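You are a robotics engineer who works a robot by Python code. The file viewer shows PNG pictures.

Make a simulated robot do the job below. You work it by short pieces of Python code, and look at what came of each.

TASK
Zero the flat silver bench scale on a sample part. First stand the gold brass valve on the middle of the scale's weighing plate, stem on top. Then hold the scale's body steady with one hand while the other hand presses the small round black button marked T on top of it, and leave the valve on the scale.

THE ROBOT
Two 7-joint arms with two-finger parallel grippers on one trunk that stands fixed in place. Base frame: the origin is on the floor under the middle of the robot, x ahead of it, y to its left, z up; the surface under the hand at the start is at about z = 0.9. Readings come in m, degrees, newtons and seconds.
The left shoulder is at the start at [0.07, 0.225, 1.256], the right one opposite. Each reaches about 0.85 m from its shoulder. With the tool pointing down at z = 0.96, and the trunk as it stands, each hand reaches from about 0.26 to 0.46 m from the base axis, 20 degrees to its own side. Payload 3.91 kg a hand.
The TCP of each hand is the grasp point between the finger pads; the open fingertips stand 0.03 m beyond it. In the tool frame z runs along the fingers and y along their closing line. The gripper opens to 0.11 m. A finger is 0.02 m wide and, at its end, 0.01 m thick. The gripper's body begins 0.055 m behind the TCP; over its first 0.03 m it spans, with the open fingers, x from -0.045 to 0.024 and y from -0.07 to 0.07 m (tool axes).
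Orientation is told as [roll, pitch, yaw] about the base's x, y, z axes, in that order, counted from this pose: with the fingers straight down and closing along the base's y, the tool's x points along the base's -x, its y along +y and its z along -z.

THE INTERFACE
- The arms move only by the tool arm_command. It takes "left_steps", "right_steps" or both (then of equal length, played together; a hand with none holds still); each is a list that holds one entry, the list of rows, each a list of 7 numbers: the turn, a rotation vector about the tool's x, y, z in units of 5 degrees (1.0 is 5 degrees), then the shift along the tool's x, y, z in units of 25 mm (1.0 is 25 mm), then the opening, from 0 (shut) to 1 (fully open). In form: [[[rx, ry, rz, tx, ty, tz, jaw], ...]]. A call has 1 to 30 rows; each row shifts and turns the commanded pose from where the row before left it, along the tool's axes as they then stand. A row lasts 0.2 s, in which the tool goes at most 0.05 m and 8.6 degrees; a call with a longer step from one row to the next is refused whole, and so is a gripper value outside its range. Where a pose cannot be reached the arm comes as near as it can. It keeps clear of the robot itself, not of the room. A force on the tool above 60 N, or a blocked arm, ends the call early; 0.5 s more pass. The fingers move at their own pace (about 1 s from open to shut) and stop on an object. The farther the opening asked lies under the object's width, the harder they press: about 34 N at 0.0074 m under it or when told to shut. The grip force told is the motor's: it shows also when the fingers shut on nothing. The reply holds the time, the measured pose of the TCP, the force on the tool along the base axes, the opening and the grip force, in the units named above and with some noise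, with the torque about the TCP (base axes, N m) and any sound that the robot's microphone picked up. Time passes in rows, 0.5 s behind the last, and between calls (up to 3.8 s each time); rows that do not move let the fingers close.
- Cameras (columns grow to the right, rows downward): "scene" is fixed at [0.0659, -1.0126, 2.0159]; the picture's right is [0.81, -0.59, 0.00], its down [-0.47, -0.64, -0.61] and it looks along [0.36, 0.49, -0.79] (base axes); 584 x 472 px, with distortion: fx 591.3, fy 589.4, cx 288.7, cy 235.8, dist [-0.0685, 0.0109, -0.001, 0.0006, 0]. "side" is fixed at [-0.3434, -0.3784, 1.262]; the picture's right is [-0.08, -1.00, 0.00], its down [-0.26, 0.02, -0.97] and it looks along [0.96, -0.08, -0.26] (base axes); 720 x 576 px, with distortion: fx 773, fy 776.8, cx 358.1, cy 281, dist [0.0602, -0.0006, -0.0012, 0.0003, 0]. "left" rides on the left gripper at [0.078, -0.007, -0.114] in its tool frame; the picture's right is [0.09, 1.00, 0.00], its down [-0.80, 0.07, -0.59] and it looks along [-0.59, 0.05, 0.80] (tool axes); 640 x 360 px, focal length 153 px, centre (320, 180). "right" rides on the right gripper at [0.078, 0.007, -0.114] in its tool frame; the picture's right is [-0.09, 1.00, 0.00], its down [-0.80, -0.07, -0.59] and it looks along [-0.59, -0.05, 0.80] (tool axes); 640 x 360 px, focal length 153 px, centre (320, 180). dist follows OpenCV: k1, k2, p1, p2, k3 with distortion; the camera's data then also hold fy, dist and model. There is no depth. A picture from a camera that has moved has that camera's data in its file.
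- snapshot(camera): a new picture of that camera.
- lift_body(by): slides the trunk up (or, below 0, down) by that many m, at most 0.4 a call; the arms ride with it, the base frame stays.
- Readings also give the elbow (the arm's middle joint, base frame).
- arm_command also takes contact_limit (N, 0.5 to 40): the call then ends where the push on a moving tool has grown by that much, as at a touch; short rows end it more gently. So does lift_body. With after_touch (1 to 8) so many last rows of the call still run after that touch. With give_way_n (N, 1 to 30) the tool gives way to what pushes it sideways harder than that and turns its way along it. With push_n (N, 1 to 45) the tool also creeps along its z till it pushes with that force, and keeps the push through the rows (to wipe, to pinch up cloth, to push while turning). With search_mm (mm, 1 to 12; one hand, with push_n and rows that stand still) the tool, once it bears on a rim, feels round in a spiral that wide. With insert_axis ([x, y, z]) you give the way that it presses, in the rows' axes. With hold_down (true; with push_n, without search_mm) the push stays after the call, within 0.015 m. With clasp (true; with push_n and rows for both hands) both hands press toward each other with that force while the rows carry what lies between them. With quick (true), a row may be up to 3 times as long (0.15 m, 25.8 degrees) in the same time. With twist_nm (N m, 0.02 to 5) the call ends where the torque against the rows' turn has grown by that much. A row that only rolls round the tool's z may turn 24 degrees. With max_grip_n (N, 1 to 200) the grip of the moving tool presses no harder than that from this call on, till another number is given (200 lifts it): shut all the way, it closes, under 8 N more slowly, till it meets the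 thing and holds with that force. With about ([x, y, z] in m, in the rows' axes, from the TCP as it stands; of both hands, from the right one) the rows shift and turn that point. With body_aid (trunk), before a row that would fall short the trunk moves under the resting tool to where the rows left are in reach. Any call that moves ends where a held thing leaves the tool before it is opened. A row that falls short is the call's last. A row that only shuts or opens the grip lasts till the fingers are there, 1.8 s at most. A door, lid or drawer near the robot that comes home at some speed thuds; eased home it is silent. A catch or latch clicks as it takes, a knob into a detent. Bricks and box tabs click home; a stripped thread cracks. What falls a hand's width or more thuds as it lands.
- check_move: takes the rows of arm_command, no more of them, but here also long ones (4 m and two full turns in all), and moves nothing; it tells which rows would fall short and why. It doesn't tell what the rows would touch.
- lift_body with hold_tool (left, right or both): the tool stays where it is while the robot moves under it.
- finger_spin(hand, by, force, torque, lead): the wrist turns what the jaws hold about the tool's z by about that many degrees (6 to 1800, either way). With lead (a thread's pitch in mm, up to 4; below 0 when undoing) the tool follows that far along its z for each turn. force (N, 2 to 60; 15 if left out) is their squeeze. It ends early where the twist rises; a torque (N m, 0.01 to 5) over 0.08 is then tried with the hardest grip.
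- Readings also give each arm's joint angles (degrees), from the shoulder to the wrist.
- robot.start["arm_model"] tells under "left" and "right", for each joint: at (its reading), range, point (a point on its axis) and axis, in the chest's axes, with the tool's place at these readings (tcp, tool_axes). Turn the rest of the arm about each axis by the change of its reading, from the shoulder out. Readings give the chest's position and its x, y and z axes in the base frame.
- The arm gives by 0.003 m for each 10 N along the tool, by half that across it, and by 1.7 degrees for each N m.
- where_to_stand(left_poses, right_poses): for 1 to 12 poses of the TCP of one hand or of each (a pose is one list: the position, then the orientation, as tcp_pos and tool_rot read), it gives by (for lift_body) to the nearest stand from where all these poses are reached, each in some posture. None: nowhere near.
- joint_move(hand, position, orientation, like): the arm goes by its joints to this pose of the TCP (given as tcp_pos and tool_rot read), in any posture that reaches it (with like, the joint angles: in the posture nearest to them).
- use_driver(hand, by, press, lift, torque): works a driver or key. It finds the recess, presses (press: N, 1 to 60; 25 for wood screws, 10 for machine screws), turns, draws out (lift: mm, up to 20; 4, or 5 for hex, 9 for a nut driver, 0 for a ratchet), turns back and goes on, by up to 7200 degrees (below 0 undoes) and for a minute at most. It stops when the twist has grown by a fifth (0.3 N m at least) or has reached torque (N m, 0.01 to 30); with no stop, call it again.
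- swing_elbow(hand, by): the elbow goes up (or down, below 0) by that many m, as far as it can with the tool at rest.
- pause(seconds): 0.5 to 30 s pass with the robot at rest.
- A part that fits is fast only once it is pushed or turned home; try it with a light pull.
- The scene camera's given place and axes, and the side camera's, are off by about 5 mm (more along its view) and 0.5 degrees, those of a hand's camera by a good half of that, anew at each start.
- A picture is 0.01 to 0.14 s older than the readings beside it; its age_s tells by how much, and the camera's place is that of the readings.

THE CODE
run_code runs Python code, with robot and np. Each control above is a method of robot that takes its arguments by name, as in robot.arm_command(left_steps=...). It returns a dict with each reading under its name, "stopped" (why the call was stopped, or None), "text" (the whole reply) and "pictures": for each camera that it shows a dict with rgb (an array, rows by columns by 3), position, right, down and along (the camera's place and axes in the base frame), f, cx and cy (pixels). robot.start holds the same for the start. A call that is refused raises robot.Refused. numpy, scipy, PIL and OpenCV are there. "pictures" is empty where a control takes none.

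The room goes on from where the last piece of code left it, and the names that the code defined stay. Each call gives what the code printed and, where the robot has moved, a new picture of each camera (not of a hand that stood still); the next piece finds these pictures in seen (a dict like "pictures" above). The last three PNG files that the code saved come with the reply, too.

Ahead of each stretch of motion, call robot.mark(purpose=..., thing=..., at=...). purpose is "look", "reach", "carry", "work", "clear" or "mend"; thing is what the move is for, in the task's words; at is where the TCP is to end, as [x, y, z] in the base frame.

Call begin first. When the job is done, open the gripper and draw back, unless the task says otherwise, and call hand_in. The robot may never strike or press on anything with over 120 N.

Request:
begin()

```text
The code runs in /workdir/runs/start0.
clock: 0.0
left_tcp_pos: [0.4889, -0.0723, 1.2386]
left_tool_rot: [0.1, 0.0, 0.1]
left_contact_force: [-0.1, -1.0, -0.2]
left_wrist_torque: [0.01, 0.03, 0.01]
left_finger_gap: 0.1099
left_finger_force: 0.0
left_joint angles: [152.5, -13.1, -137.5, 76.0, -32.9, 72.4, -168.4]
left_elbow: [0.2165, 0.1457, 1.505]
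right_tcp_pos: [0.3284, -0.3916, 1.2386]
right_tool_rot: [0.1, 0.0, 0.0]
right_contact_force: [-1.0, 0.5, 0.3]
right_wrist_torque: [-0.03, 0.01, -0.01]
right_finger_gap: 0.1099
right_finger_force: 0.0
right_joint angles: [15.7, 138.9, 3.1, 117.4, -83.9, 51.5, 114.7]
right_elbow: [0.0246, -0.4213, 1.4789]
trunk travel left (down, up): [-0.751, 0.189]
chest position: [0.0035, -0.0026, 1.256]
chest axes: [[1.0, 0.0, -0.003], [0.0, 1.0, 0.0021], [0.003, -0.0021, 1.0]]
at 0 s; pictures: scene, right, left, side
```

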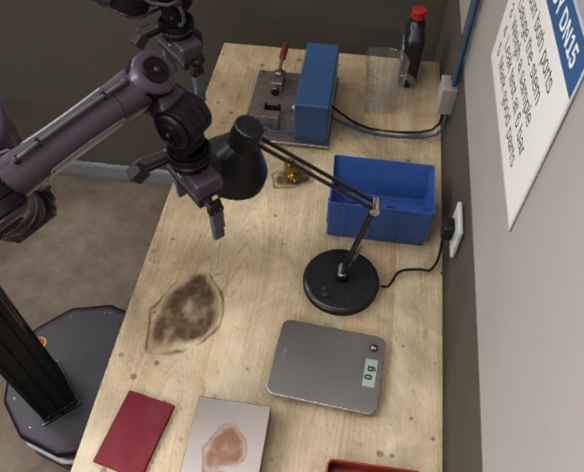

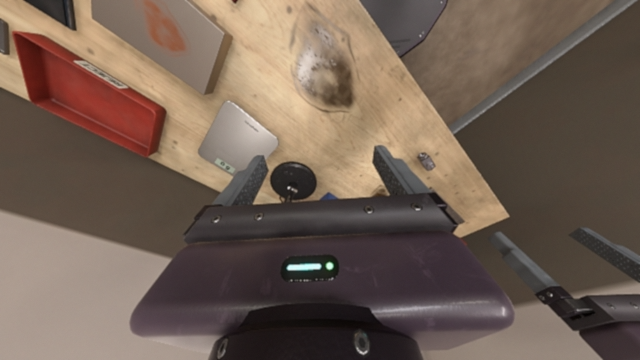

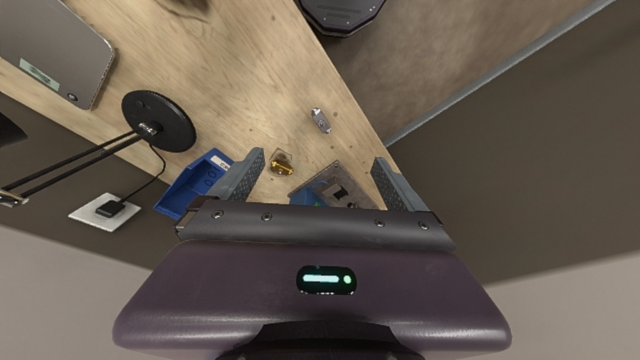

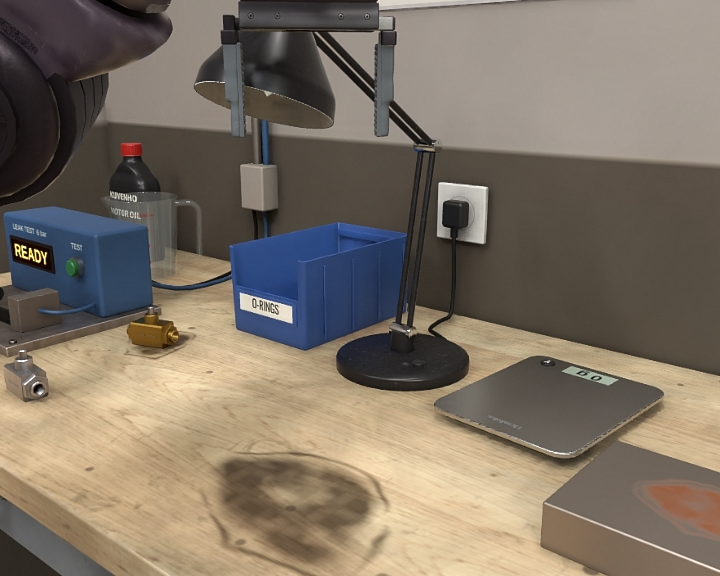

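```python
import cv2, json
from PIL import Image
print(robot.start.keys())
P=robot.start['pictures']
for k,v in P.items():
    print(k,{a:(b if a!='rgb' else b.shape) for a,b in v.items()})
print(robot.start['arm_model'])
def crop(p,x0,y0,x1,y1,s,name):
    im=p['rgb'][y0:y1,x0:x1]
    im=cv2.resize(im,None,fx=s,fy=s,interpolation=cv2.INTER_CUBIC)
    Image.fromarray(im).save(name)
crop(P['scene'],230,120,430,430,4,'a.png')
crop(P['side'],420,330,690,480,5,'b.png')
crop(P['side'],0,280,220,420,6,'c.png')
```

```text
dict_keys(['stopped', 'text', 'clock', 'left_tcp_pos', 'left_tool_rot', 'left_contact_force', 'left_wrist_torque', 'left_finger_gap', 'left_finger_force', 'left_joint angles', 'left_elbow', 'right_tcp_pos', 'right_tool_rot', 'right_contact_force', 'right_wrist_torque', 'right_finger_gap', 'right_finger_force', 'right_joint angles', 'right_elbow', 'trunk travel left (down, up)', 'chest position', 'chest axes', 'pictures', 'arm_model'])
scene {'position': array([ 0.0659, -1.0126,  2.0159]), 'right': array([ 0.8068, -0.5909,  0.    ]), 'down': array([-0.4686, -0.6398, -0.6092]), 'along': array([ 0.36  ,  0.4915, -0.793 ]), 'f': 591.3, 'cx': 288.7, 'cy': 235.8, 'fy': 589.4, 'dist': array([-0.0685,  0.0109, -0.001 ,  0.0006,  0.    ]), 'model': 'radial', 'age_s': 0.045, 'rgb': (472, 584, 3)}
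right {'position': array([ 0.2514, -0.3855,  1.3507]), 'right': array([ 8.740e-02,  9.962e-01, -1.000e-04]), 'down': array([ 0.8003, -0.0703,  0.5954]), 'along': array([ 0.5931, -0.0521, -0.8034]), 'f': 152.6, 'cx': 320.0, 'cy': 180.0, 'age_s': 0.036, 'rgb': (360, 640, 3)}
left {'position': array([ 0.4114, -0.0808,  1.3524]), 'right': array([-0.088 ,  0.9961,  0.0014]), 'down': array([0.802 , 0.0701, 0.5932]), 'along': array([ 0.5908,  0.0533, -0.805 ]), 'f': 152.6, 'cx': 320.0, 'cy': 180.0, 'age_s': 0.039, 'rgb': (360, 640, 3)}
side {'position': array([-0.3434, -0.3784,  1.262 ]), 'right': array([-0.0798, -0.9968,  0.    ]), 'down': array([-0.2598,  0.0208, -0.9654]), 'along': array([ 0.9624, -0.0771, -0.2606]), 'f': 773.0, 'cx': 358.1, 'cy': 281.0, 'fy': 776.8, 'dist': array([ 0.0602, -0.0006, -0.0012,  0.0003,  0.    ]), 'model': 'radial', 'age_s': 0.037, 'rgb': (576, 720, 3)}
{'left': {'at': [152.53, -13.1, -137.47, 75.97, -32.93, 72.42, -168.38], 'range': [[-66.0, 170.0], [-23.0, 147.0], [-147.0, 147.0], [2.0, 144.0], [-84.0, 84.0], [-115.0, 115.0], [-172.0, 172.0]], 'point': [[0.0663, 0.1576, 0.0001], [0.0663, 0.2276, -0.0001], [0.1065, 0.2074, 0.0778], [0.212, 0.147, 0.2502], [0.4103, -0.0521, 0.1985], [0.4805, -0.0665, 0.1761], [0.4807, -0.0667, 0.1211]], 'axis': [[0.0, -1.0, 0.0021], [-0.8886, 0.001, 0.4587], [-0.4468, 0.2249, -0.8659], [0.6773, 0.7174, -0.1632], [-0.2917, 0.0583, -0.9547], [0.2014, 0.9795, -0.0018], [-0.0044, 0.0027, 1.0]], 'slides': [False, False, False, False, False, False, False], 'tcp': [0.4813, -0.067, -0.0138], 'tool_axes': [[-1.0, 0.0, -0.0044], [0.0, 1.0, -0.0027], [0.0044, -0.0027, -1.0]]}, 'right': {'at': [15.68, 138.87, 3.07, 117.44, -83.88, 51.49, 114.68], 'range': [[-66.0, 170.0], [-23.0, 147.0], [-147.0, 147.0], [2.0, 144.0], [-84.0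, 84.0], [-115.0, 115.0], [-172.0, 172.0]], 'point': [[0.0663, -0.1524, 0.0007], [0.0663, -0.2224, 0.0009], [0.0478, -0.2814, 0.0662], [0.0236, -0.4185, 0.2248], [0.2963, -0.3332, 0.2227], [0.321, -0.3866, 0.1763], [0.3213, -0.3868, 0.1213]], 'axis': [[0.0, -1.0, 0.0021], [-0.962, -0.0006, -0.2731], [-0.2057, -0.6563, 0.7259], [-0.2309, 0.7534, 0.6157], [0.2556, -0.5636, 0.7855], [0.9088, 0.4173, 0.0036], [0.0053, -0.0029, -1.0]], 'slides': [False, False, False, False, False, False, False], 'tcp': [0.322, -0.3872, -0.0137], 'tool_axes': [[-1.0, 0.0003, -0.0053], [0.0004, 1.0, -0.0029], [0.0053, -0.0029, -1.0]]}}
at 0 s; pictures: a.png, b.png, c.png
```

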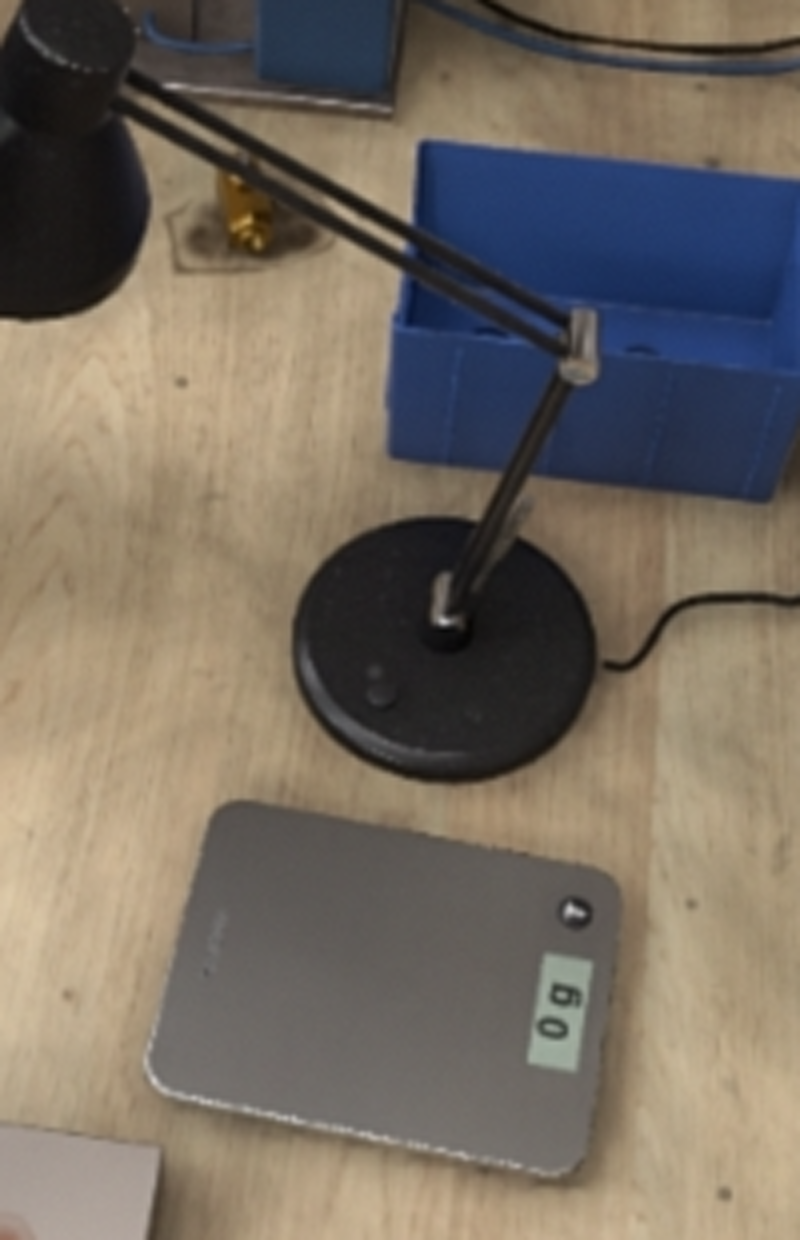

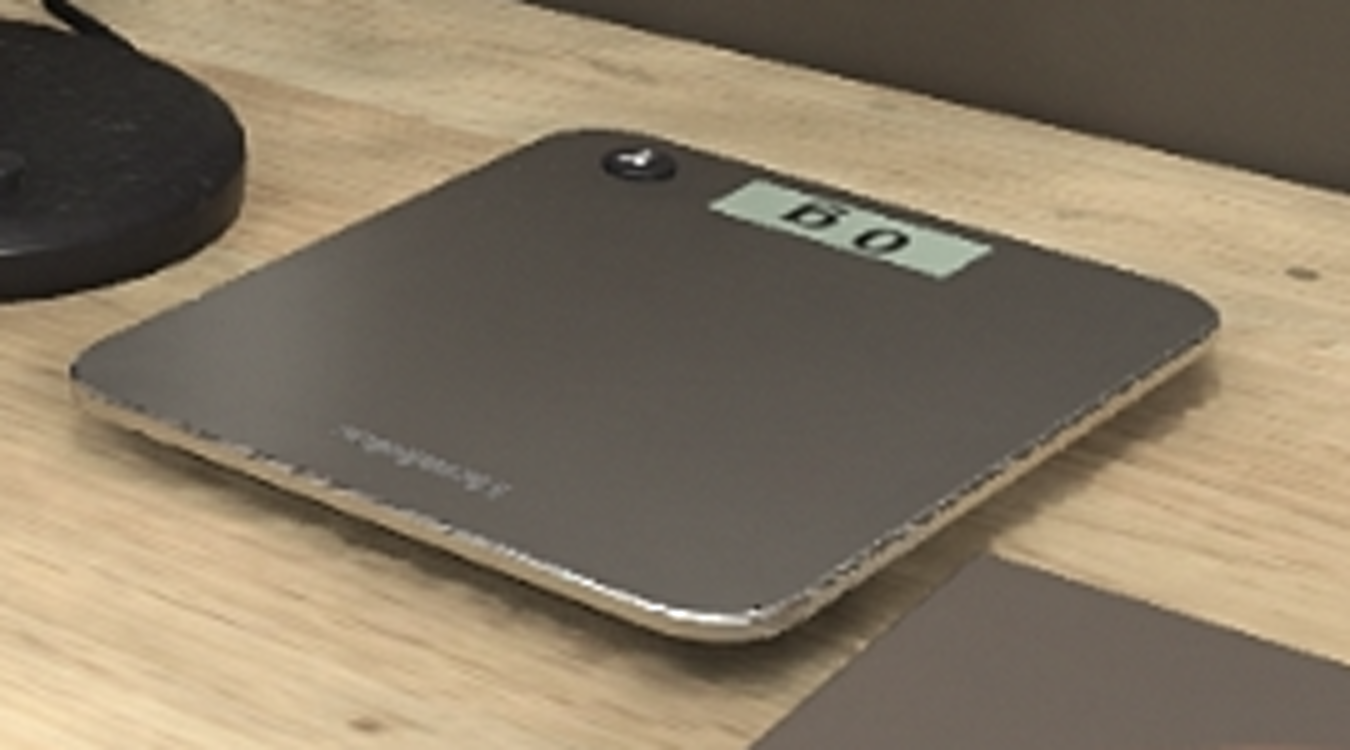

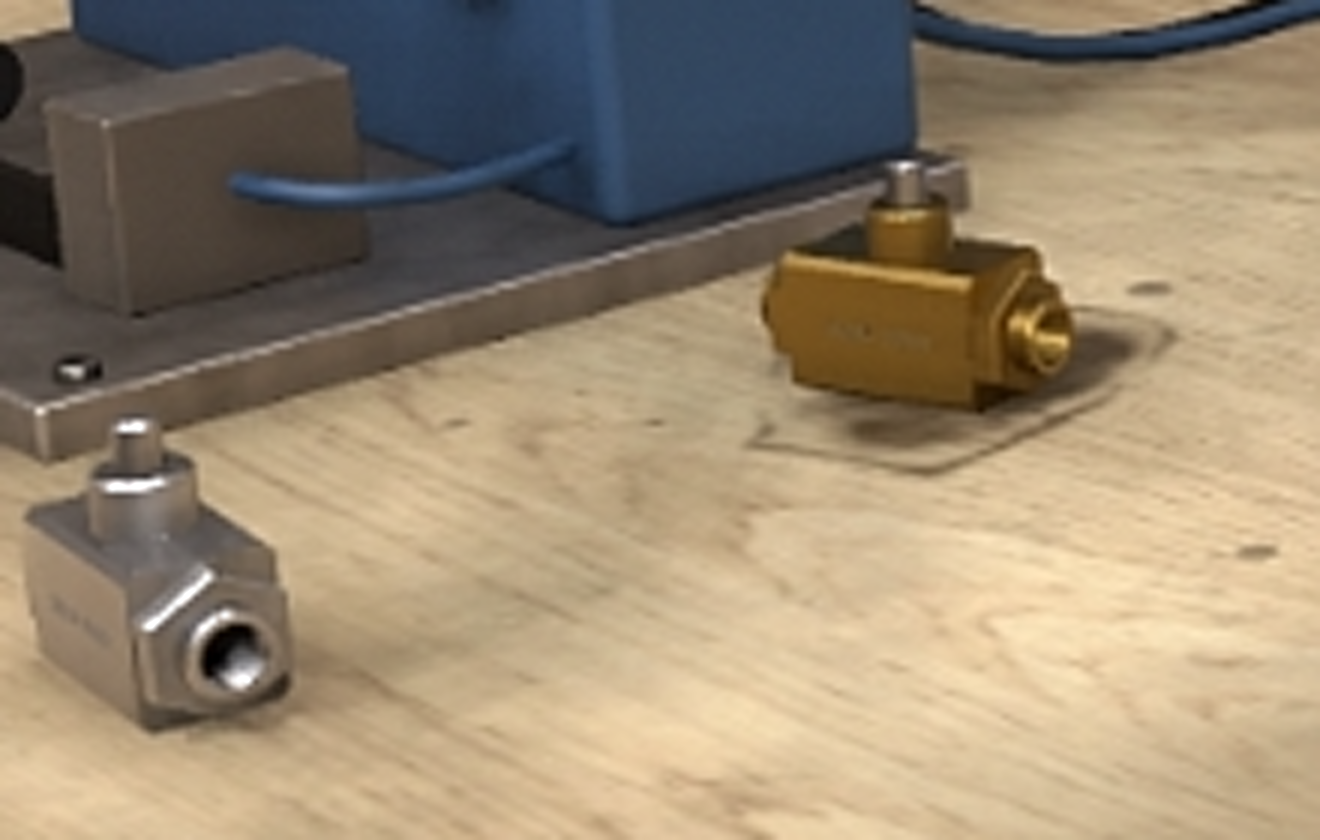

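```python
from scipy.spatial.transform import Rotation as Rot
def Kd(p):
    K=np.array([[p['f'],0,p['cx']],[0,p.get('fy',p['f']),p['cy']],[0,0,1.]])
    return K,np.array(p.get('dist',np.zeros(5)),float)
def ray(p,u,v):
    K,d=Kd(p)
    x,y=cv2.undistortPoints(np.array([[[u,v]]],float),K,d)[0,0]
    r=x*np.array(p['right'])+y*np.array(p['down'])+np.array(p['along'])
    return np.array(p['position']),r/np.linalg.norm(r)
def proj(p,X):
    K,d=Kd(p)
    X=np.atleast_2d(X)-p['position']
    c=np.stack([X@p['right'],X@p['down'],X@p['along']],1)
    return cv2.projectPoints(c,np.zeros(3),np.zeros(3),K,d)[0][:,0]
def onz(p,u,v,z):
    o,r=ray(p,u,v); return o+r*(z-o[2])/r[2]
def tri(*obs):
    A=np.zeros((3,3));b=np.zeros(3);R=[]
    for p,u,v in obs:
        o,r=ray(p,u,v);M=np.eye(3)-np.outer(r,r);A+=M;b+=M@o;R.append((o,M))
    X=np.linalg.solve(A,b)
    return X.round(4),[round(np.linalg.norm(M@(X-o)),4) for o,M in R]
np.set_printoptions(precision=4,suppress=True,linewidth=150)
def un(x0,y0,s): return lambda u,v:(x0+(u+.5)/s-.5,y0+(v+.5)/s-.5)
A=un(230,120,4);B=un(420,330,5);C=un(0,280,6)
sc,sd,L0,R0=P['scene'],P['side'],P['left'],P['right']
print('button',tri((sc,*A(575,911)),(sd,*B(638,160))), tri((sc,*A(575,911)),(sd,*B(638,160)),(L0,72.5,97)))
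for a,b in [((544,953),(707,208)),((593,960),(757,180)),((577,1072),(995,246)),((527,1064),(947,279))]:
    print('disp',tri((sc,*A(*a)),(sd,*B(*b))))
print('stem top',tri((sc,*A(243,160)),(sd,*C(905,165))))
print('port',tri((sc,*A(254,243)),(sd,*C(1050,338))))
print('lamp elbow',tri((sc,*A(582,345)),(sd,427,147)))
print('lamp foot',tri((sc,*A(447,600)),(sd,403,331)))
print('knot',tri((sc,*A(181,382)),(sd,*C(1255,551))))
print('knot2',tri((sc,*A(724,1194)),(sd,*B(1302,273))), tri((sc,*A(691,904)),(sd,*B(1302,273))))
print('knot3',tri((sc,*A(68,995)),(sd,*B(365,724))))
crop(L0,200,80,400,220,6,'a.png')
crop(L0,0,0,220,240,5,'b.png')
crop(R0,170,70,470,220,5,'c.png')
```

```text
button (array([ 0.5276, -0.6752,  0.9228]), [np.float64(0.0057), np.float64(0.0057)]) (array([ 0.5237, -0.6764,  0.9277]), [np.float64(0.0065), np.float64(0.0067), np.float64(0.0037)])
disp (array([ 0.5002, -0.6831,  0.921 ]), [np.float64(0.0057), np.float64(0.0057)])
disp (array([ 0.5174, -0.701 ,  0.921 ]), [np.float64(0.006), np.float64(0.006)])
disp (array([ 0.4715, -0.741 ,  0.9211]), [np.float64(0.0054), np.float64(0.0054)])
disp (array([ 0.4548, -0.7231,  0.9205]), [np.float64(0.0054), np.float64(0.0054)])
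stem top (array([ 0.6908, -0.1714,  0.9557]), [np.float64(0.0068), np.float64(0.0068)])
port (array([ 0.6749, -0.2041,  0.9185]), [np.float64(0.0063), np.float64(0.0063)])
lamp elbow (array([ 0.6166, -0.5361,  1.1747]), [np.float64(0.0058), np.float64(0.0058)])
lamp foot (array([ 0.5831, -0.5032,  0.9494]), [np.float64(0.0081), np.float64(0.0081)])
knot (array([ 0.5788, -0.2593,  0.9034]), [np.float64(0.0063), np.float64(0.0063)])
knot2 (array([ 0.4941, -0.8262,  0.9026]), [np.float64(0.0054), np.float64(0.0054)]) (array([ 0.5133, -0.7687,  0.9438]), [np.float64(0.0744), np.float64(0.0744)])
knot3 (array([ 0.2983, -0.5515,  0.9024]), [np.float64(0.0047), np.float64(0.0047)])
at 0 s; pictures: a.png, b.png, c.png
```

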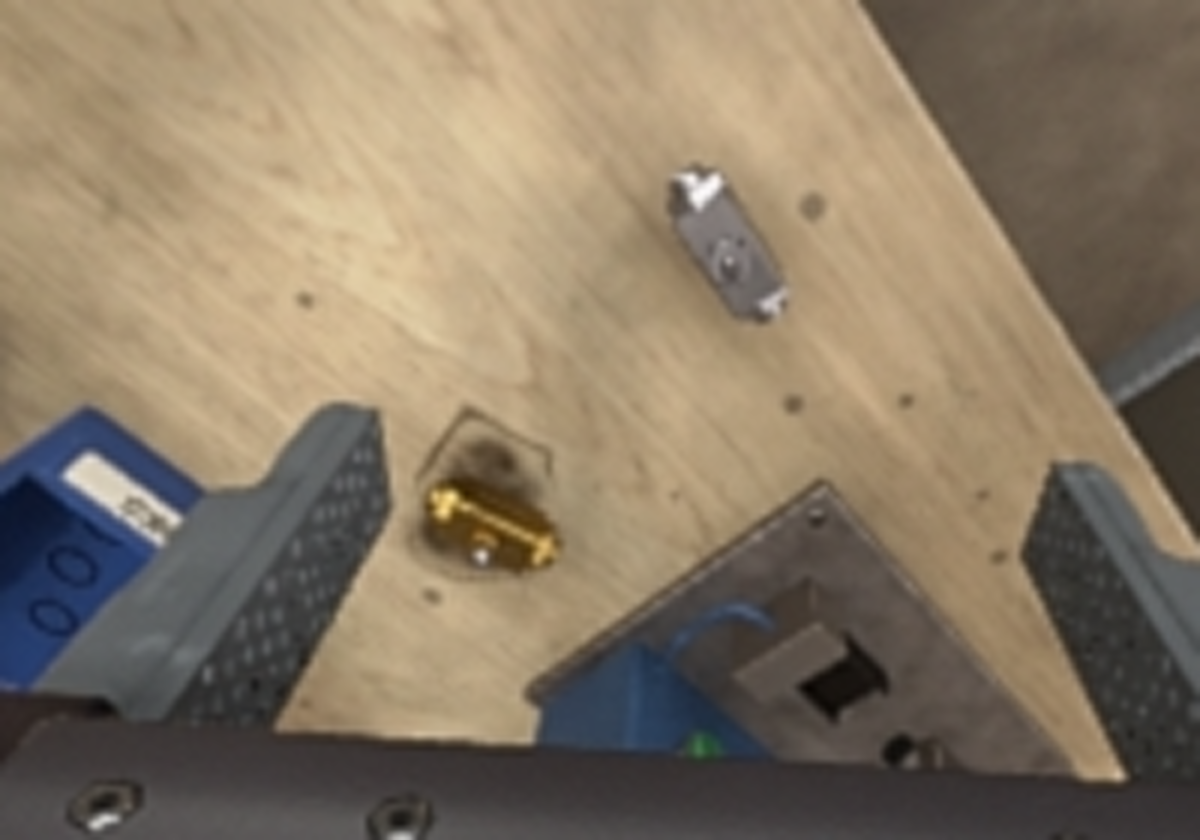

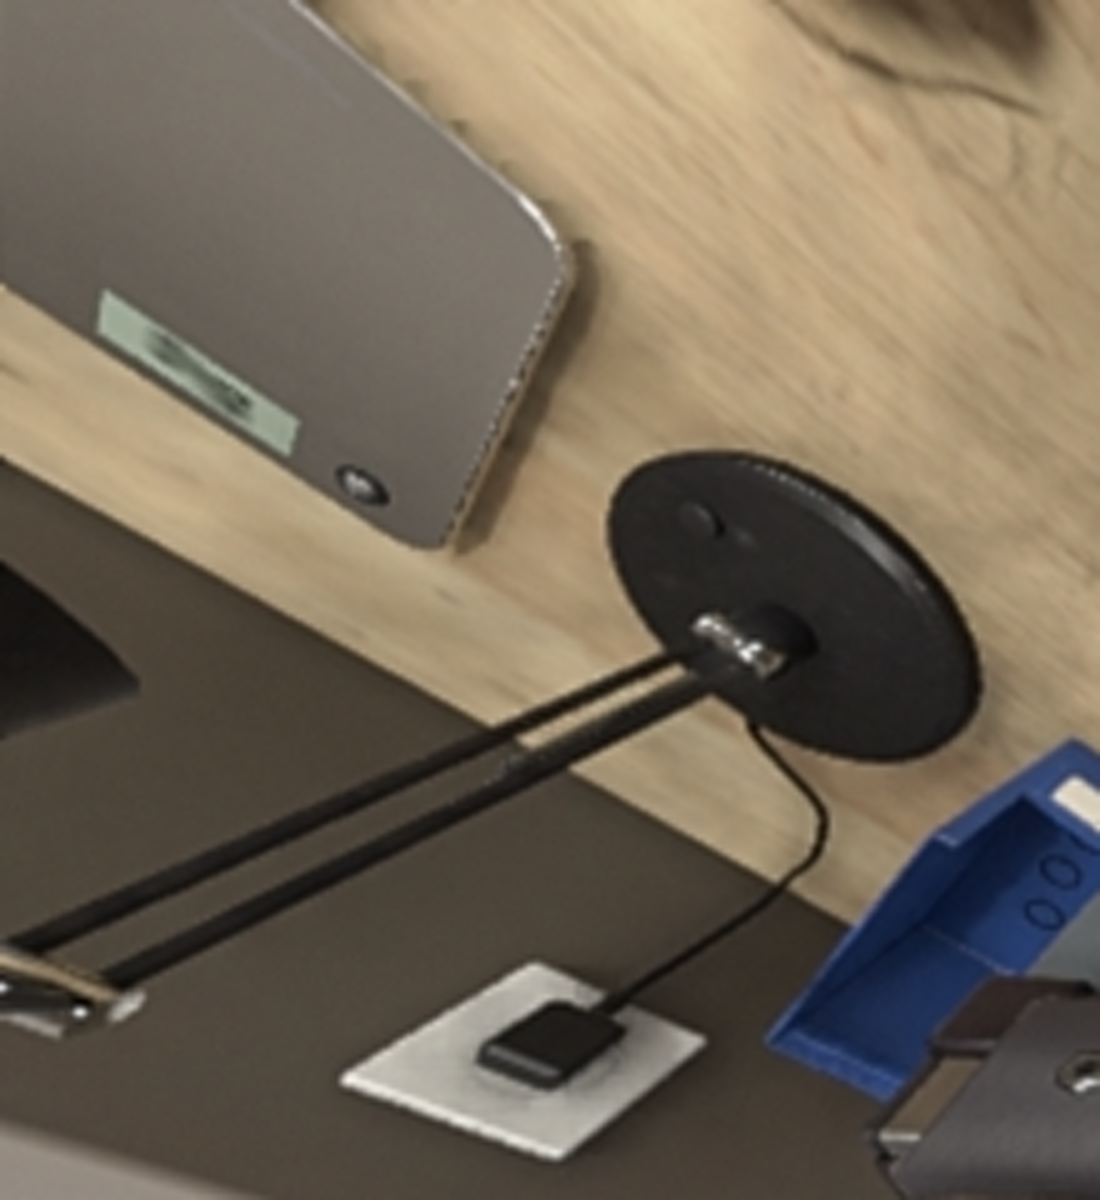

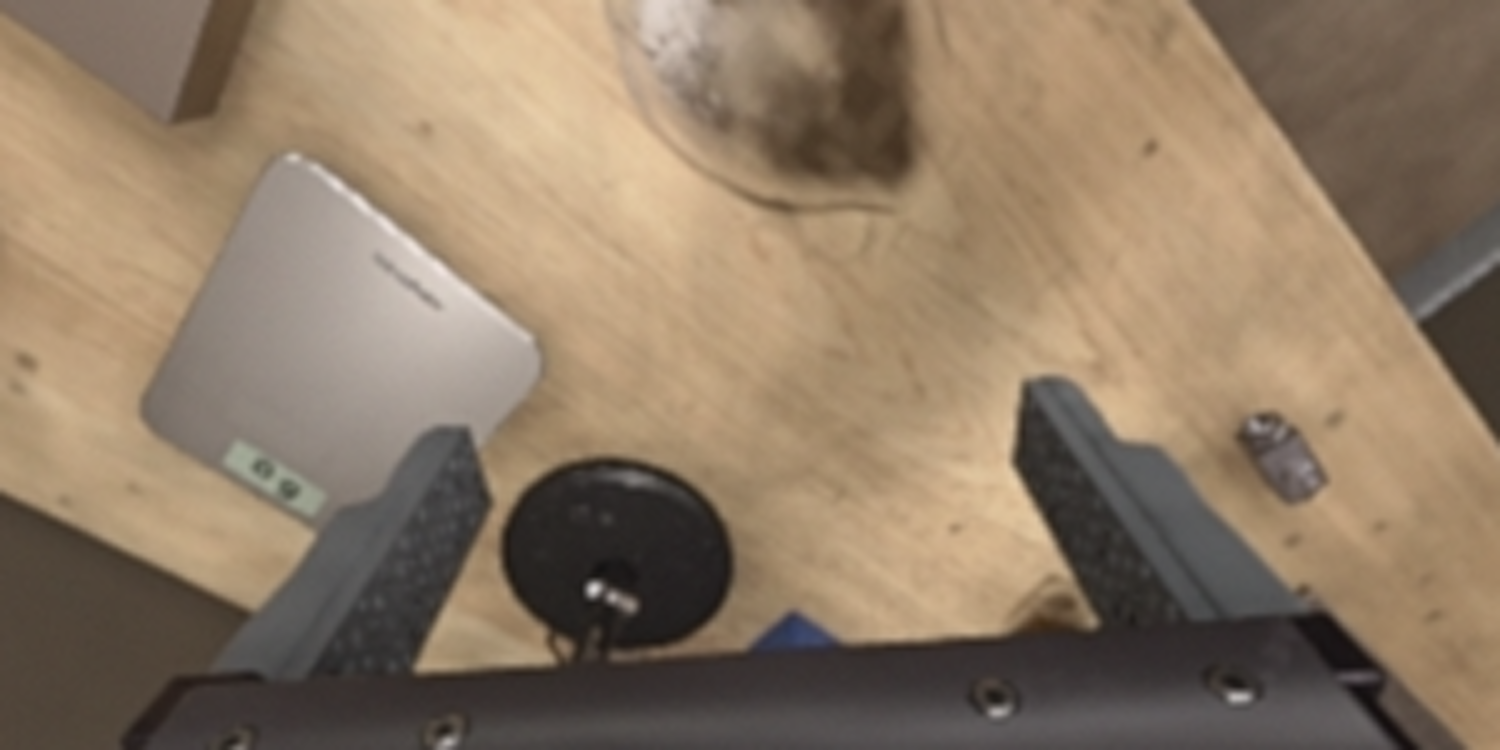

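```python
from scipy.optimize import least_squares
La=un(200,80,6);Lb=un(0,0,5);Rc=un(170,70,5)
cams={'sc':sc,'sd':sd,'L0':L0,'R0':R0}
F={
'k1':dict(sc=A(181,382),sd=C(1255,551),L0=La(305,299),R0=Rc(955,527)),
'k2':dict(sc=A(724,1194),sd=B(1302,273),R0=Rc(25,362)),
'k3':dict(sc=A(68,995),sd=B(365,724),R0=Rc(425,127)),
'k4':dict(sd=C(1150,288),L0=La(432,597)),
'k5':dict(sd=C(930,470),L0=La(467,408),sc=A(178,270)),
'd1':dict(sc=A(544,953),sd=B(707,208),L0=Lb(301,421),R0=Rc(329,496)),
'd2':dict(sc=A(593,960),sd=B(757,180),L0=Lb(291,457),R0=Rc(312,521)),
'd3':dict(sc=A(577,1072),sd=B(995,246),L0=Lb(96,332),R0=Rc(220,465)),
'd4':dict(sc=A(527,1064),sd=B(947,279),L0=Lb(105,288),R0=Rc(237,438)),
'btn':dict(sc=A(575,911),sd=B(638,158),L0=Lb(358,484)),
'stem':dict(sc=A(243,160),sd=C(905,165),L0=La(481,555)),
'stem2':dict(sd=C(133,425),L0=La(728,263)),
'pc':dict(sd=C(42,408),L0=La(822,484)),
'screw':dict(sd=C(78,362),L0=La(818,517)),
'sock1':dict(sd=(438,182.5),L0=Lb(560,1158)),
'sock2':dict(sd=(486,187),L0=Lb(343,1080)),
}
def adj(p,x):
    q=dict(p);R=Rot.from_rotvec(x[3:]).as_matrix()
    q['position']=p['position']+x[:3]
    for k in('right','down','along'):q[k]=R@p[k]
    return q
def BA(cams,F):
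    cn=list(cams);fn=list(F)
    X0=np.array([tri(*[(cams[c],*uv) for c,uv in F[f].items()])[0] for f in fn])
    def res(x):
        cs={c:adj(cams[c],x[6*i:6*i+6]) for i,c in enumerate(cn)}
        X=x[6*len(cn):-1].reshape(-1,3);zt=x[-1]
        r=[]
        for i,c in enumerate(cn):
            s=1 if c in('sc','sd') else .55
            r+=list(x[6*i:6*i+3]/(.004*s))+list(x[6*i+3:6*i+6]/(np.radians(.35)*s))
        for j,f in enumerate(fn):
            for c,uv in F[f].items():
                r+=list((proj(cs[c],X[j])[0]-uv)/(1.5 if f.startswith('sock') else .5))
            if f[0]=='k': r.append((X[j,2]-zt)/.0003)
        return np.array(r)
    s=least_squares(res,np.r_[np.zeros(6*len(cn)),X0.ravel(),.9],x_scale=.001)
    x=s.x
    print('cost',s.cost,'zt',x[-1])
    for i,c in enumerate(cn):print(c,x[6*i:6*i+3],np.degrees(x[6*i+3:6*i+6]))
    return {c:adj(cams[c],x[6*i:6*i+6]) for i,c in enumerate(cn)},dict(zip(fn,x[6*len(cn):-1].reshape(-1,3)))
cs,X=BA(cams,F)
for k,v in X.items():print(k,v)
crop(sd,170,0,470,200,4,'a.png')
crop(sc,130,60,400,260,5,'b.png')
crop(sc,60,300,460,472,3,'c.png')
```

```text
cost 1382.5014046328674 zt 0.9102434092652008
sc [-0.0022 -0.0041 -0.0045] [ 0.5222  0.8938 -1.2828]
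sd [0.0009 0.0136 0.0194] [ 0.6484  0.7325 -1.0841]
L0 [0.0005 0.0011 0.    ] [ 0.4694 -0.1359 -0.5067]
R0 [-0.0001 -0.0039 -0.0045] [ 0.3539 -0.1977  1.5705]
k1 [ 0.5713 -0.2644  0.9102]
k2 [ 0.4604 -0.8248  0.9109]
k3 [ 0.2921 -0.5506  0.9097]
k4 [ 0.7452 -0.2242  0.9101]
k5 [ 0.6252 -0.1908  0.9103]
d1 [ 0.4921 -0.6855  0.9219]
d2 [ 0.5085 -0.7038  0.9218]
d3 [ 0.4626 -0.7432  0.9221]
d4 [ 0.4464 -0.7248  0.9215]
btn [ 0.5167 -0.6782  0.9249]
stem [ 0.6846 -0.1801  0.9613]
stem2 [ 0.5229 -0.0641  0.9669]
pc [ 0.6439 -0.004   0.9277]
screw [ 0.6628 -0.0055  0.9311]
sock1 [ 0.8018 -0.5976  1.1034]
sock2 [ 0.7446 -0.656   1.1036]
at 0 s; pictures: a.png, b.png, c.png
```

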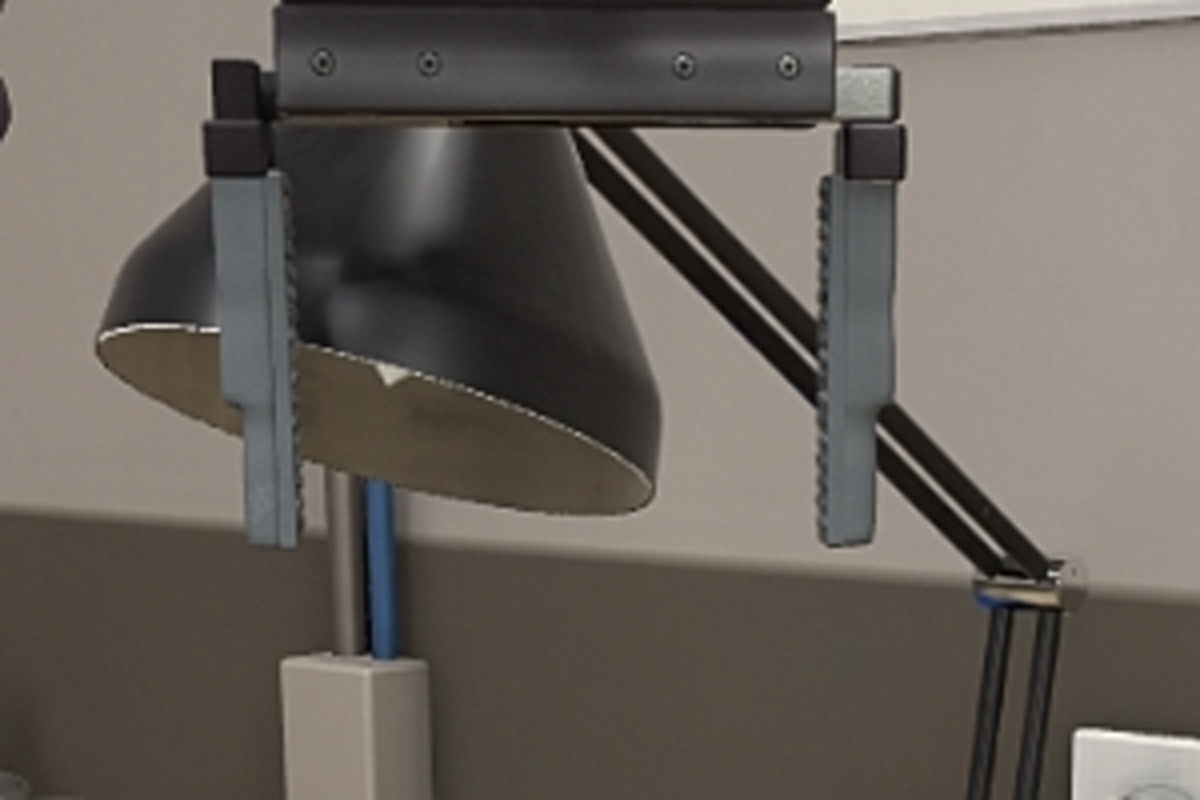

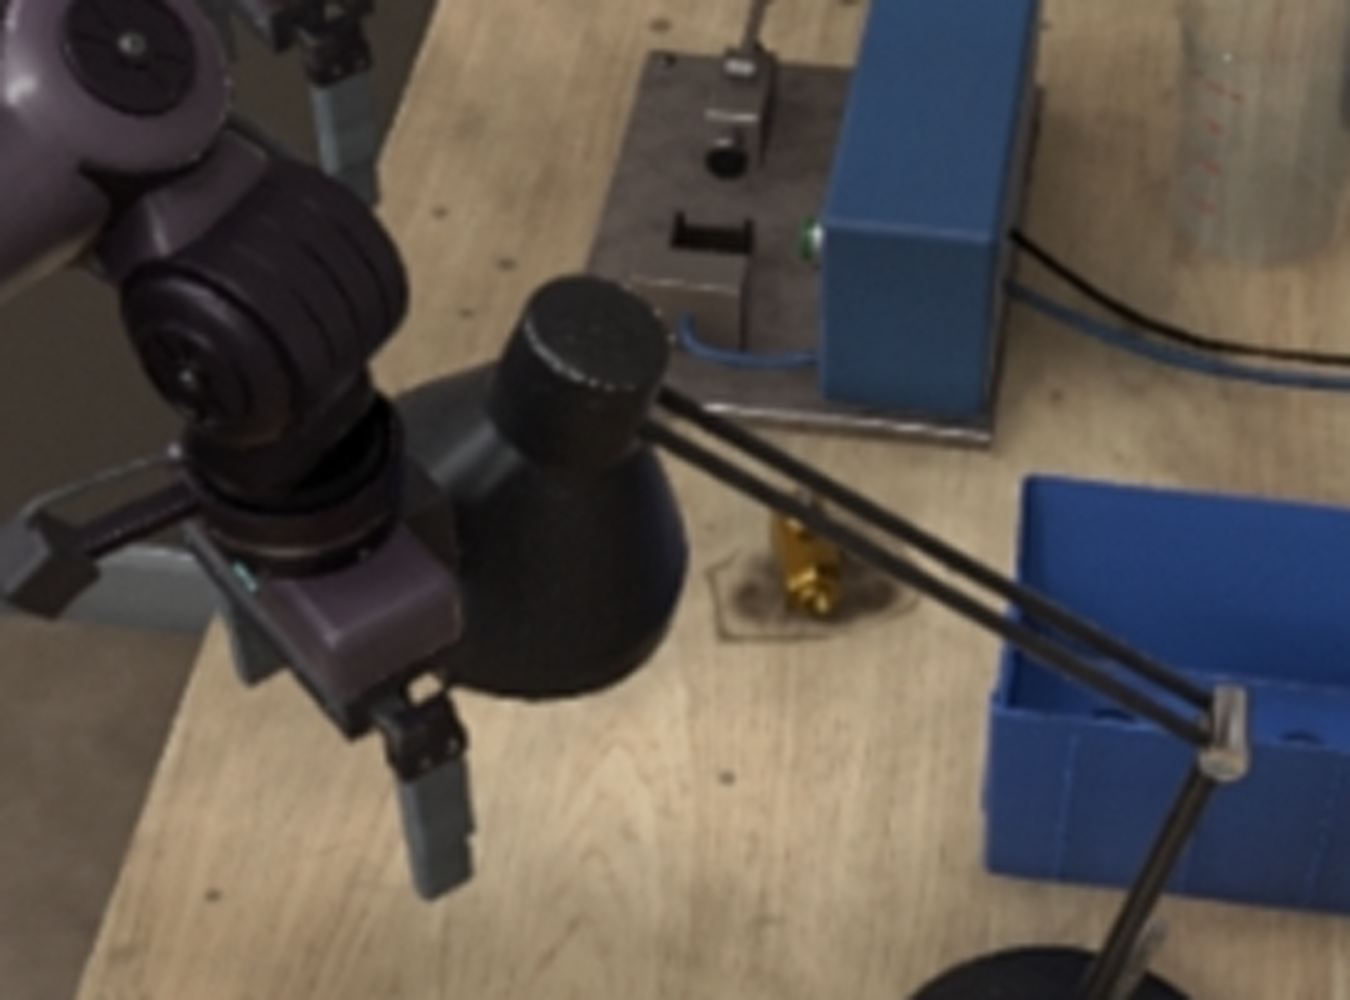

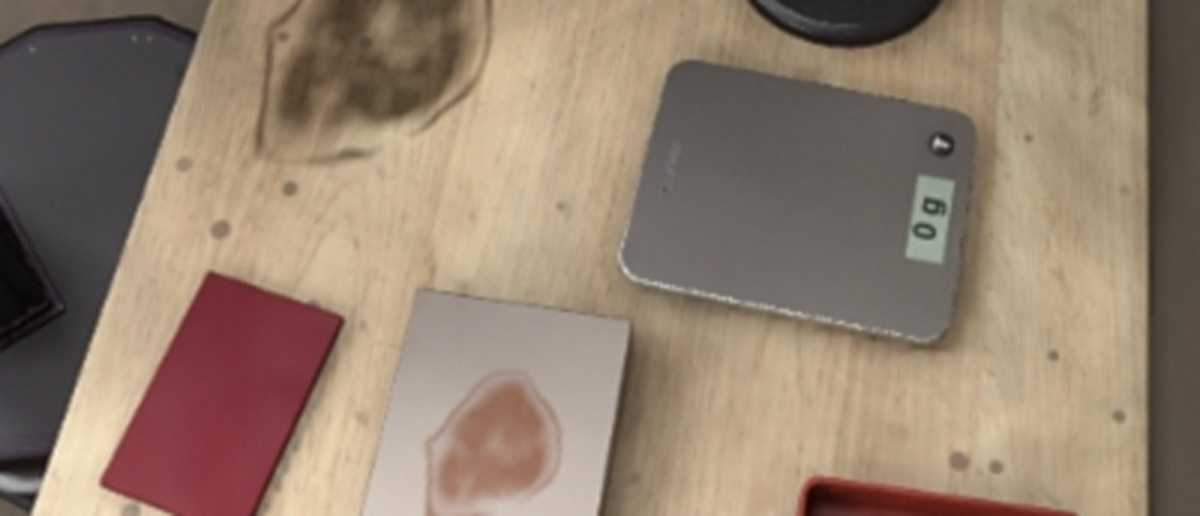

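```python
for f in F:
    print(f,tri(*[(cams[c],*uv) for c,uv in F[f].items()]))
F['k2']['R0']=Rc(135,488)
Sc=un(60,300,3);Sb=un(130,60,5);Da=un(170,0,4)
F['k6']=dict(sc=Sc(958,461),R0=Rc(25,362))
F['k7']=dict(sc=Sb(212,895),R0=Rc(1150,148))
F['k8']=dict(sc=Sb(439,212),L0=La(906,401))
F['k9']=dict(sc=Sb(506,264),L0=La(998,557))
for f in ['k2','k6','k7','k8','k9']:
    print(f,tri(*[(cams[c],*uv) for c,uv in F[f].items()]))
```

```text
k1 (array([ 0.5727, -0.2654,  0.9077]), [np.float64(0.0098), np.float64(0.0056), np.float64(0.0033), np.float64(0.0048)])
k2 (array([ 0.4392, -0.821 ,  0.9288]), [np.float64(0.0458), np.float64(0.0186), np.float64(0.049)])
k3 (array([ 0.2958, -0.5538,  0.9059]), [np.float64(0.0063), np.float64(0.0046), np.float64(0.0041)])
k4 (array([ 0.7506, -0.2239,  0.9026]), [np.float64(0.0033), np.float64(0.0033)])
k5 (array([ 0.6237, -0.1899,  0.9098]), [np.float64(0.0068), np.float64(0.0048), np.float64(0.0086)])
d1 (array([ 0.4961, -0.6847,  0.9261]), [np.float64(0.0069), np.float64(0.0066), np.float64(0.0033), np.float64(0.0017)])
d2 (array([ 0.5129, -0.7027,  0.9267]), [np.float64(0.0072), np.float64(0.0072), np.float64(0.003), np.float64(0.002)])
d3 (array([ 0.4672, -0.7426,  0.9271]), [np.float64(0.0067), np.float64(0.0068), np.float64(0.0034), np.float64(0.0024)])
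d4 (array([ 0.4505, -0.7244,  0.9259]), [np.float64(0.0067), np.float64(0.0063), np.float64(0.0034), np.float64(0.0021)])
btn (array([ 0.5228, -0.6765,  0.9288]), [np.float64(0.0067), np.float64(0.0067), np.float64(0.0041)])
stem (array([ 0.683 , -0.177 ,  0.9601]), [np.float64(0.0095), np.float64(0.0064), np.float64(0.0048)])
stem2 (array([ 0.5243, -0.0657,  0.954 ]), [np.float64(0.0024), np.float64(0.0024)])
pc (array([ 0.6475, -0.0028,  0.9147]), [np.float64(0.0025), np.float64(0.0025)])
screw (array([ 0.6665, -0.0033,  0.9182]), [np.float64(0.0016), np.float64(0.0016)])
sock1 (array([ 0.8029, -0.5921,  1.1053]), [np.float64(0.0045), np.float64(0.0045)])
sock2 (array([ 0.7466, -0.6511,  1.1056]), [np.float64(0.0041), np.float64(0.0041)])
k2 (array([ 0.4908, -0.8268,  0.9055]), [np.float64(0.0069), np.float64(0.0048), np.float64(0.0033)])
k6 (array([ 0.3972, -0.8385,  0.9133]), [np.float64(0.0029), np.float64(0.0029)])
k7 (array([ 0.3275, -0.2094,  0.96  ]), [np.float64(0.0011), np.float64(0.0011)])
k8 (array([ 0.5546, -0.0162,  1.0902]), [np.float64(0.0299), np.float64(0.0299)])
k9 (array([0.6766, 0.0943, 0.9373]), [np.float64(0.0036), np.float64(0.0036)])
at 0 s; pictures: none, as the robot has not moved
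```

```python
for f in ['k7','k8','k9']:F.pop(f)
def BA(cams,F,anch=[]):
    cn=list(cams);fn=list(F)
    X0=np.array([tri(*[(cams[c],*uv) for c,uv in F[f].items()])[0] for f in fn])
    def res(x):
        cs={c:adj(cams[c],x[6*i:6*i+6]) for i,c in enumerate(cn)}
        X=x[6*len(cn):-1].reshape(-1,3);zt=x[-1]
        r=[]
        for i,c in enumerate(cn):
            s=1 if c in('sc','sd') else .55
            r+=list(x[6*i:6*i+3]/(.004*s))+list(x[6*i+3:6*i+6]/(np.radians(.35)*s))
        for j,f in enumerate(fn):
            for c,uv in F[f].items():
                r+=list((proj(cs[c],X[j])[0]-uv)/(1.5 if f.startswith('sock') else .5))
            if f[0]=='k': r.append((X[j,2]-zt)/.0003)
        for c,Xa,uv,sg in anch:
            r+=list((proj(cs[c],np.array(Xa))[0]-uv)/sg)
        return np.array(r)
    s=least_squares(res,np.r_[np.zeros(6*len(cn)),X0.ravel(),.9],x_scale=.001)
    x=s.x
    print('cost',s.cost,'zt',x[-1])
    for i,c in enumerate(cn):print(c,x[6*i:6*i+3],np.degrees(x[6*i+3:6*i+6]))
    return {c:adj(cams[c],x[6*i:6*i+6]) for i,c in enumerate(cn)},dict(zip(fn,x[6*len(cn):-1].reshape(-1,3))),x
anch=[('sd',[.3284-.01,-.3916+.055+.005,1.2086],Da(272,547),1.),('sd',[.3284-.01,-.3916-.055-.005,1.2086],Da(843,546),1.)]
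for a in anch:print(proj(sd,np.array(a[1])),a[2])
cs,X,xx=BA(cams,F)
for a in anch:print(proj(cs['sd'],np.array(a[1])),a[2])
cs,X,xx=BA(cams,F,anch)
for k,v in X.items():print(k,v)
def top(p,z,x0,x1,y0,y1,res,rgb=None,grid=.05):
    xs=np.arange(x1,x0,-res);ys=np.arange(y1,y0,-res)
    G=np.stack(np.meshgrid(xs,ys,indexing='ij'),-1).reshape(-1,2)
    uv=proj(p,np.c_[G,np.full(len(G),z)]).reshape(len(xs),len(ys),2).astype(np.float32)
    im=cv2.remap(p['rgb'] if rgb is None else rgb,uv[...,0],uv[...,1],cv2.INTER_CUBIC).copy()
    if grid:
        o=im.copy()
        for x in np.arange(np.ceil(x0/grid)*grid,x1,grid):
            r=int(round((x1-x)/res));cv2.line(o,(0,r),(len(ys),r),(0,255,255),1);cv2.putText(im,'%.2f'%x,(0,r-2),0,.45,(255,0,0),1);cv2.putText(o,'%.2f'%x,(0,r-2),0,.45,(255,0,0),1)
        for y in np.arange(np.ceil(y0/grid)*grid,y1,grid):
            c=int(round((y1-y)/res));cv2.line(o,(c,0),(c,len(xs)),(0,255,255),1);cv2.putText(im,'%.2f'%y,(c+2,12),0,.45,(255,0,0),1);cv2.putText(o,'%.2f'%y,(c+2,12),0,.45,(255,0,0),1)
        im=cv2.addWeighted(im,.7,o,.3,0)
    return im
Image.fromarray(top(cs['sc'],.9,0,1.0,-1.0,.2,.001,grid=.1)).save('a.png')
Image.fromarray(np.hstack([top(cs[c],X['d1'][2],.27,.59,-.82,-.5,.0005) for c in('sc','sd')])).save('b.png')
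```

```text
[[238.8692 137.0829]] (237.625, 136.375)
[[381.9013 136.3428]] (380.375, 136.125)
cost 7.082009159380992 zt 0.9052902212570231
sc [-0.0002 -0.0005 -0.0013] [-0.353   0.2825 -0.1437]
sd [ 0.0003 -0.0033  0.0015] [-0.0815 -0.1141  0.0814]
L0 [ 0.0002  0.0007 -0.0009] [ 0.1646  0.0241 -0.0058]
R0 [-0.0002  0.0004  0.0008] [ 0.0316 -0.0325 -0.0601]
[[236.0009 140.5504]] (237.625, 136.375)
[[379.0479 139.9935]] (380.375, 136.125)
cost 8.643161621969464 zt 0.901786342914023
sc [-0.0003 -0.0004 -0.0014] [-0.3845  0.3119 -0.1511]
sd [-0.0011 -0.002  -0.0017] [-0.1112 -0.1426  0.0675]
L0 [ 0.0003  0.0015 -0.0022] [0.2664 0.0498 0.0292]
R0 [-0.0002  0.0011 -0.0006] [ 0.1023  0.0094 -0.0465]
k1 [ 0.5735 -0.2663  0.9017]
k2 [ 0.4904 -0.8314  0.9019]
k3 [ 0.2944 -0.5568  0.9017]
k4 [ 0.7499 -0.2223  0.9017]
k5 [ 0.6251 -0.1914  0.9019]
d1 [ 0.4967 -0.6885  0.9198]
d2 [ 0.5135 -0.7065  0.9202]
d3 [ 0.4677 -0.7464  0.9207]
d4 [ 0.451  -0.7283  0.9197]
btn [ 0.5227 -0.6805  0.9229]
stem [ 0.6841 -0.1789  0.9535]
stem2 [ 0.5248 -0.0642  0.9529]
pc [ 0.6475 -0.0014  0.914 ]
screw [ 0.6666 -0.0025  0.9177]
sock1 [ 0.8037 -0.5917  1.1031]
sock2 [ 0.7477 -0.6511  1.1033]
k6 [ 0.3965 -0.846   0.9018]
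at 0 s; pictures: a.png, b.png
```

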